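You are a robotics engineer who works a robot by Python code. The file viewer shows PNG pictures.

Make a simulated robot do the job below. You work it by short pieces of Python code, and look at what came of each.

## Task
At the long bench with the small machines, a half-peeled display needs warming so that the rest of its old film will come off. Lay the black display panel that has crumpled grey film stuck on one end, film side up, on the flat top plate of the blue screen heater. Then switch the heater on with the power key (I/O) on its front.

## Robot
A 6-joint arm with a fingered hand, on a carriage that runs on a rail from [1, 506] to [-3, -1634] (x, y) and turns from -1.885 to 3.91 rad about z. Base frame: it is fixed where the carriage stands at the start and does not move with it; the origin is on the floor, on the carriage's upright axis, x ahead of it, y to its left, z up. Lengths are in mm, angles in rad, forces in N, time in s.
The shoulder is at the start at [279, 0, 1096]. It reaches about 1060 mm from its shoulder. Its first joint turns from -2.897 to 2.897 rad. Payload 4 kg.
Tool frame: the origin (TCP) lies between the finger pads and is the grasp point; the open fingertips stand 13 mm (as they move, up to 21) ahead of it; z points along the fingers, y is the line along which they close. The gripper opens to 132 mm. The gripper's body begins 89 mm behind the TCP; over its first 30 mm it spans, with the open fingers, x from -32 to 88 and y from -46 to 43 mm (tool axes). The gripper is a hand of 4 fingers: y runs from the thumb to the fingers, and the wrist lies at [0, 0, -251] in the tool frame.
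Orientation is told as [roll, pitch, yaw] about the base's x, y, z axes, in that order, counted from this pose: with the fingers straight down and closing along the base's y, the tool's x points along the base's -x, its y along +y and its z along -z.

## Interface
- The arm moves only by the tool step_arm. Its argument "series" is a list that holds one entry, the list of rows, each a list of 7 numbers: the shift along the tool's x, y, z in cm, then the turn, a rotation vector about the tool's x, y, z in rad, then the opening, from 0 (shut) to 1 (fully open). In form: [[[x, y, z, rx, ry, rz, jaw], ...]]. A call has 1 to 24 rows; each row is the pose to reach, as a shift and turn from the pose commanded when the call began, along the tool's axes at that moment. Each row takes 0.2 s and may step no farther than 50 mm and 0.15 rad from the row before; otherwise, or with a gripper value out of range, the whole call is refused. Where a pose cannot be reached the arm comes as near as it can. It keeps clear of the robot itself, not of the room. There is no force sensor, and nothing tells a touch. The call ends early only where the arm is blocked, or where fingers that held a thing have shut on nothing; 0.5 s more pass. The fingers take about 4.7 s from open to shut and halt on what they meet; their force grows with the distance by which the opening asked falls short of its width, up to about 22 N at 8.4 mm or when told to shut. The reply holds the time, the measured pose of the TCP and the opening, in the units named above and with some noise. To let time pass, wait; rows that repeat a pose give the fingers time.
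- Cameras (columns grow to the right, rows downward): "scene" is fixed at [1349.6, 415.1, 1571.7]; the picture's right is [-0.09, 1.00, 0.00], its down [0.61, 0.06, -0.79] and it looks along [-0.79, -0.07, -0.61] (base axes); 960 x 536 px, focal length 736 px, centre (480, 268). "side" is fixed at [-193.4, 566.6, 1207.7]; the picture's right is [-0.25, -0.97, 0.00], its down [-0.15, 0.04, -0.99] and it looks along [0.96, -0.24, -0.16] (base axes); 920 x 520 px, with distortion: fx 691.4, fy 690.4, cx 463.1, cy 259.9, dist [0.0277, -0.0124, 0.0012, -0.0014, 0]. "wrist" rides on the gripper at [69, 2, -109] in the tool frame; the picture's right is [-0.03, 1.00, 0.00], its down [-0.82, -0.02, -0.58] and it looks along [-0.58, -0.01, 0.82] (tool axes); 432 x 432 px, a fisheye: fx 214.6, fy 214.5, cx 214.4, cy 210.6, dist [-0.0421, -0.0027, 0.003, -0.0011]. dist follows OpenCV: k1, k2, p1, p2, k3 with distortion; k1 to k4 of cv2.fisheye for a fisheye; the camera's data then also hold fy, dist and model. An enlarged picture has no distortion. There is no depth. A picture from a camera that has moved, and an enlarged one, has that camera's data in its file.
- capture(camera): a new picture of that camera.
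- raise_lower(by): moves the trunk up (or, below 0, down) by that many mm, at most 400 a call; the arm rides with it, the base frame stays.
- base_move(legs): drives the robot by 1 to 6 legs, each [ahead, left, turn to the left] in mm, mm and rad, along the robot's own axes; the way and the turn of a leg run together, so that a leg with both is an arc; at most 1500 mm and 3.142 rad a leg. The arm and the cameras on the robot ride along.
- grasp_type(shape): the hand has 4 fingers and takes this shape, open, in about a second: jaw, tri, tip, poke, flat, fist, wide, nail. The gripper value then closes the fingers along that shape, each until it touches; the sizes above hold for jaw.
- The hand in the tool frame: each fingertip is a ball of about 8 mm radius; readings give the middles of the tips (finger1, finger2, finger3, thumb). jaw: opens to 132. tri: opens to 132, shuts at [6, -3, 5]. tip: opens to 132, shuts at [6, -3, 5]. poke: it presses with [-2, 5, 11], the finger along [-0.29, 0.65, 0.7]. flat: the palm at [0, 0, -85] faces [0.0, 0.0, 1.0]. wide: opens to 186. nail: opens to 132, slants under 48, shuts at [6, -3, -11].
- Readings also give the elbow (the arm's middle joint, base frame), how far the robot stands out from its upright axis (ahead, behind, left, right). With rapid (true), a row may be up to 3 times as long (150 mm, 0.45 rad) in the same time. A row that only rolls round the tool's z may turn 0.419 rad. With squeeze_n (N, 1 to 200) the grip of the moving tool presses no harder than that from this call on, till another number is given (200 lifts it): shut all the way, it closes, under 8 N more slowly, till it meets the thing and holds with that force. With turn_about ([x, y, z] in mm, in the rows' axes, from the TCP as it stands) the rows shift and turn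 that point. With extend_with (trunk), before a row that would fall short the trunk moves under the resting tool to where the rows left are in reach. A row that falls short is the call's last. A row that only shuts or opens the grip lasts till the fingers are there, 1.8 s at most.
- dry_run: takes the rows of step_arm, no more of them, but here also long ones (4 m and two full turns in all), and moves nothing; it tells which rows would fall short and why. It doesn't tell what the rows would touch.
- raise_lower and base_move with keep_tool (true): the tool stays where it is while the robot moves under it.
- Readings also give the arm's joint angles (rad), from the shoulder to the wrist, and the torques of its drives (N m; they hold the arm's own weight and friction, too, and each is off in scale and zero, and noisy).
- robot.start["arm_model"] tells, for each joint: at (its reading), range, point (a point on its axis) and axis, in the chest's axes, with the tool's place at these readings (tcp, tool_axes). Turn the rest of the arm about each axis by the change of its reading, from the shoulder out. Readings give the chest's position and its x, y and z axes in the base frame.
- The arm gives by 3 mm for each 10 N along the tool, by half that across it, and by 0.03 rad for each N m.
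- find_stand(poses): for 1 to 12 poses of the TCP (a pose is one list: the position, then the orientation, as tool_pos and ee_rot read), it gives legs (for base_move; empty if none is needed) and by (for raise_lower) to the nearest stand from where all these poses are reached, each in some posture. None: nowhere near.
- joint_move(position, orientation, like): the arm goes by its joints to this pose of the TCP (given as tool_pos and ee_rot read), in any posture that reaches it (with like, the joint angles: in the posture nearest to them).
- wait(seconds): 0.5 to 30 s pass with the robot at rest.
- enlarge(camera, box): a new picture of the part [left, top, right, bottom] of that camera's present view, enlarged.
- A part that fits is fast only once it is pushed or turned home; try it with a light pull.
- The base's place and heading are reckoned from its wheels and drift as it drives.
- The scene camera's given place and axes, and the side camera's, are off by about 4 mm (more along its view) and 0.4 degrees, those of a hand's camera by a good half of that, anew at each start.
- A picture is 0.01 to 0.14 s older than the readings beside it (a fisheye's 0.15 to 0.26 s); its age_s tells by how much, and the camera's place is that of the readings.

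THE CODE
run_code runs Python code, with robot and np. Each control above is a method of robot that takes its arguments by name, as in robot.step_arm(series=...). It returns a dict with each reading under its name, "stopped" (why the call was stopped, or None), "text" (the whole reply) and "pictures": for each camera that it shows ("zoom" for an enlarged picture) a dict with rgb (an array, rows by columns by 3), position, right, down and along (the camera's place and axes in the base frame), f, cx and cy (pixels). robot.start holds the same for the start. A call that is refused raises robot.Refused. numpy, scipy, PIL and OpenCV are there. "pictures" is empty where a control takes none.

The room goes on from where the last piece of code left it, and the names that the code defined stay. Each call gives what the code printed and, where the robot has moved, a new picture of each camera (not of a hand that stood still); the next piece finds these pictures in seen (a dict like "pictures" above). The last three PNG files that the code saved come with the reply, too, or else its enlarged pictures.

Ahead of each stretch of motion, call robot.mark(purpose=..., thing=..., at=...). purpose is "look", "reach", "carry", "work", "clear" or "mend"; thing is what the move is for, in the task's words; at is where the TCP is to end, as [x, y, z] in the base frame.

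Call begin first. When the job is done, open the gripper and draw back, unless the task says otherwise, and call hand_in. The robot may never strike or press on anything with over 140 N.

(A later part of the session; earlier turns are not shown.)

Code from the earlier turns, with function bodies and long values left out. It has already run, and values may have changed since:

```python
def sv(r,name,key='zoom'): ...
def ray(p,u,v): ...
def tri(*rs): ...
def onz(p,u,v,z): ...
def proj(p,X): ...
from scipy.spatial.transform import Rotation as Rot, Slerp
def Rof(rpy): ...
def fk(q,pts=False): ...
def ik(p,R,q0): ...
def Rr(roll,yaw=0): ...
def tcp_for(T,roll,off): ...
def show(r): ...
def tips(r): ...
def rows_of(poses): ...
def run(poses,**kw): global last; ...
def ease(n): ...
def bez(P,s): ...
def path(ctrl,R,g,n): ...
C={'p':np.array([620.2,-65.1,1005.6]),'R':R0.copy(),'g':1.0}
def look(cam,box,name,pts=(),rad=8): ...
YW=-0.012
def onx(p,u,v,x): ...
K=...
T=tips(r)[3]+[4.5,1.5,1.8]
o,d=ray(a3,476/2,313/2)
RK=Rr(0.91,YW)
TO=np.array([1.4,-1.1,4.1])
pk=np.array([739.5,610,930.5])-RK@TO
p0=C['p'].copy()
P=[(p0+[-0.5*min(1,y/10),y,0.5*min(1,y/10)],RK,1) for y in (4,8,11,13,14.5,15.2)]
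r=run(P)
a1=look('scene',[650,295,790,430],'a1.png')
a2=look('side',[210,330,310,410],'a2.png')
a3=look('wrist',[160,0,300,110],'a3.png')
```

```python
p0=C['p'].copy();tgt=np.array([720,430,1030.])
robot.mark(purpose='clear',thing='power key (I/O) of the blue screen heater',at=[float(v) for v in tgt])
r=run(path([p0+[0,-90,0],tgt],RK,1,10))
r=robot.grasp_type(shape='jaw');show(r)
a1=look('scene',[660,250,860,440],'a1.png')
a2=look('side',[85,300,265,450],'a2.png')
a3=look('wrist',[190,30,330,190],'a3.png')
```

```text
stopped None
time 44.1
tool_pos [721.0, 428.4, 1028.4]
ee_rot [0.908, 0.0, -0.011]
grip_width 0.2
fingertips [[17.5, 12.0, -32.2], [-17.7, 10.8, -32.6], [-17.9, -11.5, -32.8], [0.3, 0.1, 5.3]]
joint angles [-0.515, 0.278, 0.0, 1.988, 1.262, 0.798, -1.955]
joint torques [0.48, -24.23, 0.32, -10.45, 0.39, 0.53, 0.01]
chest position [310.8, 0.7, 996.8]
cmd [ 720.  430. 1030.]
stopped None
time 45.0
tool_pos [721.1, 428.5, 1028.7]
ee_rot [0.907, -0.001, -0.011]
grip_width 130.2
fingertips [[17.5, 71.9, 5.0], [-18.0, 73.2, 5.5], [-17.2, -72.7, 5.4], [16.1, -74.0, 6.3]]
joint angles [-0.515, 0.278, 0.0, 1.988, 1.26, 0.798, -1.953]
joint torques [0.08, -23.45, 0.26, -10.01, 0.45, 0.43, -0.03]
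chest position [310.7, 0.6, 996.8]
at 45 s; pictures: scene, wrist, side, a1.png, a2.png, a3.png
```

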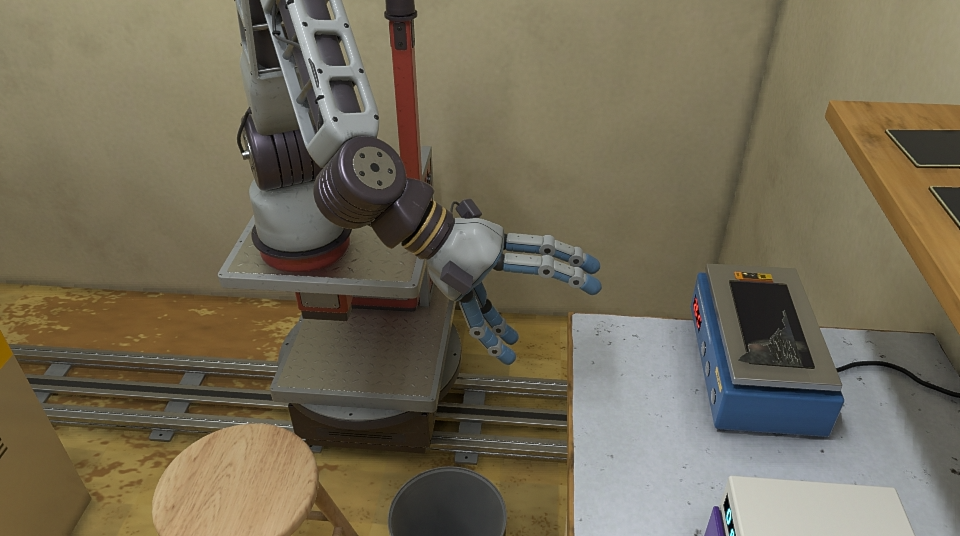

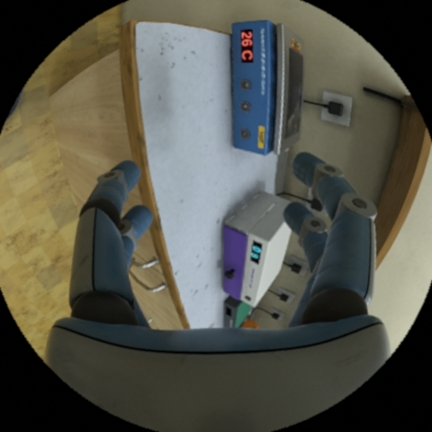

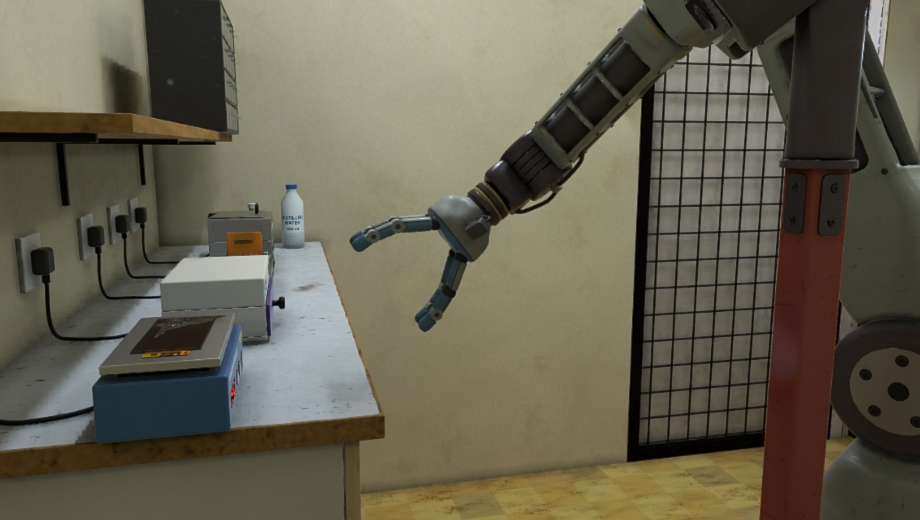

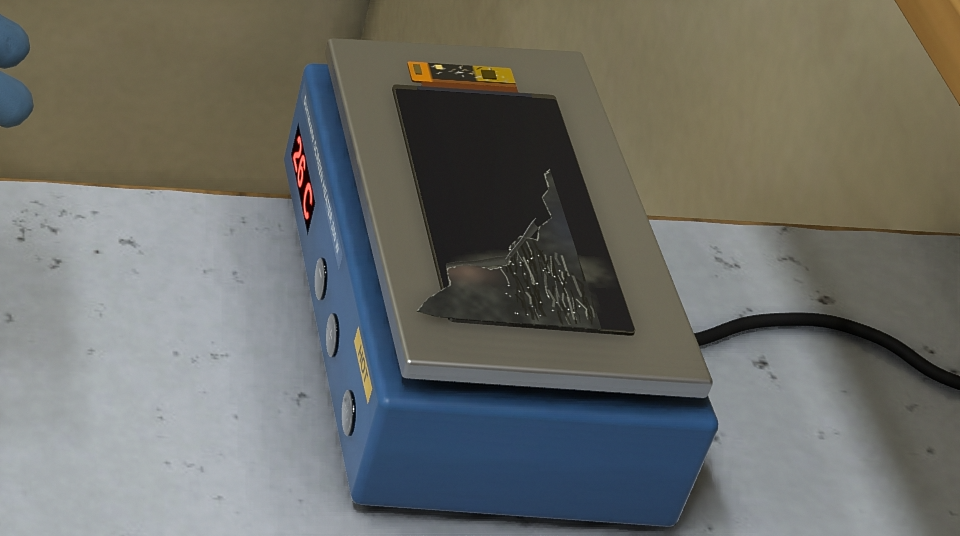

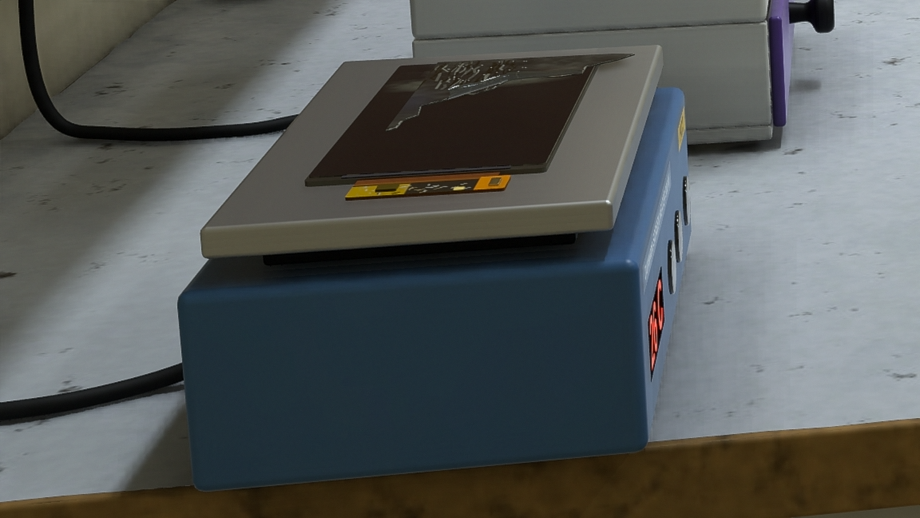

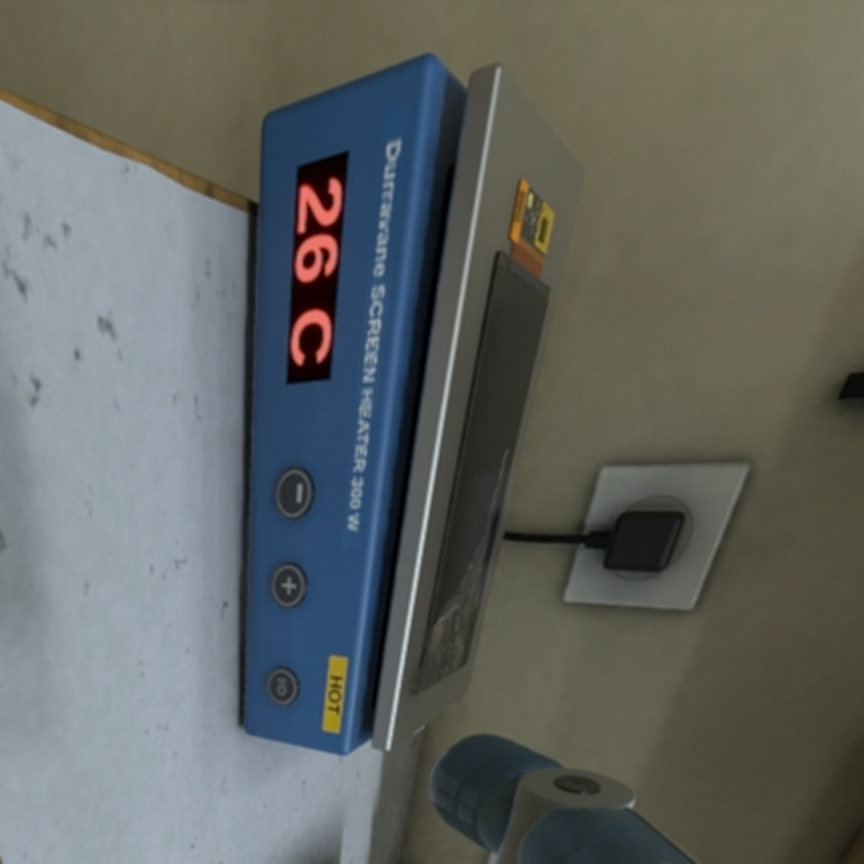

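Request:
hand_in()

```text
Handed in.
```

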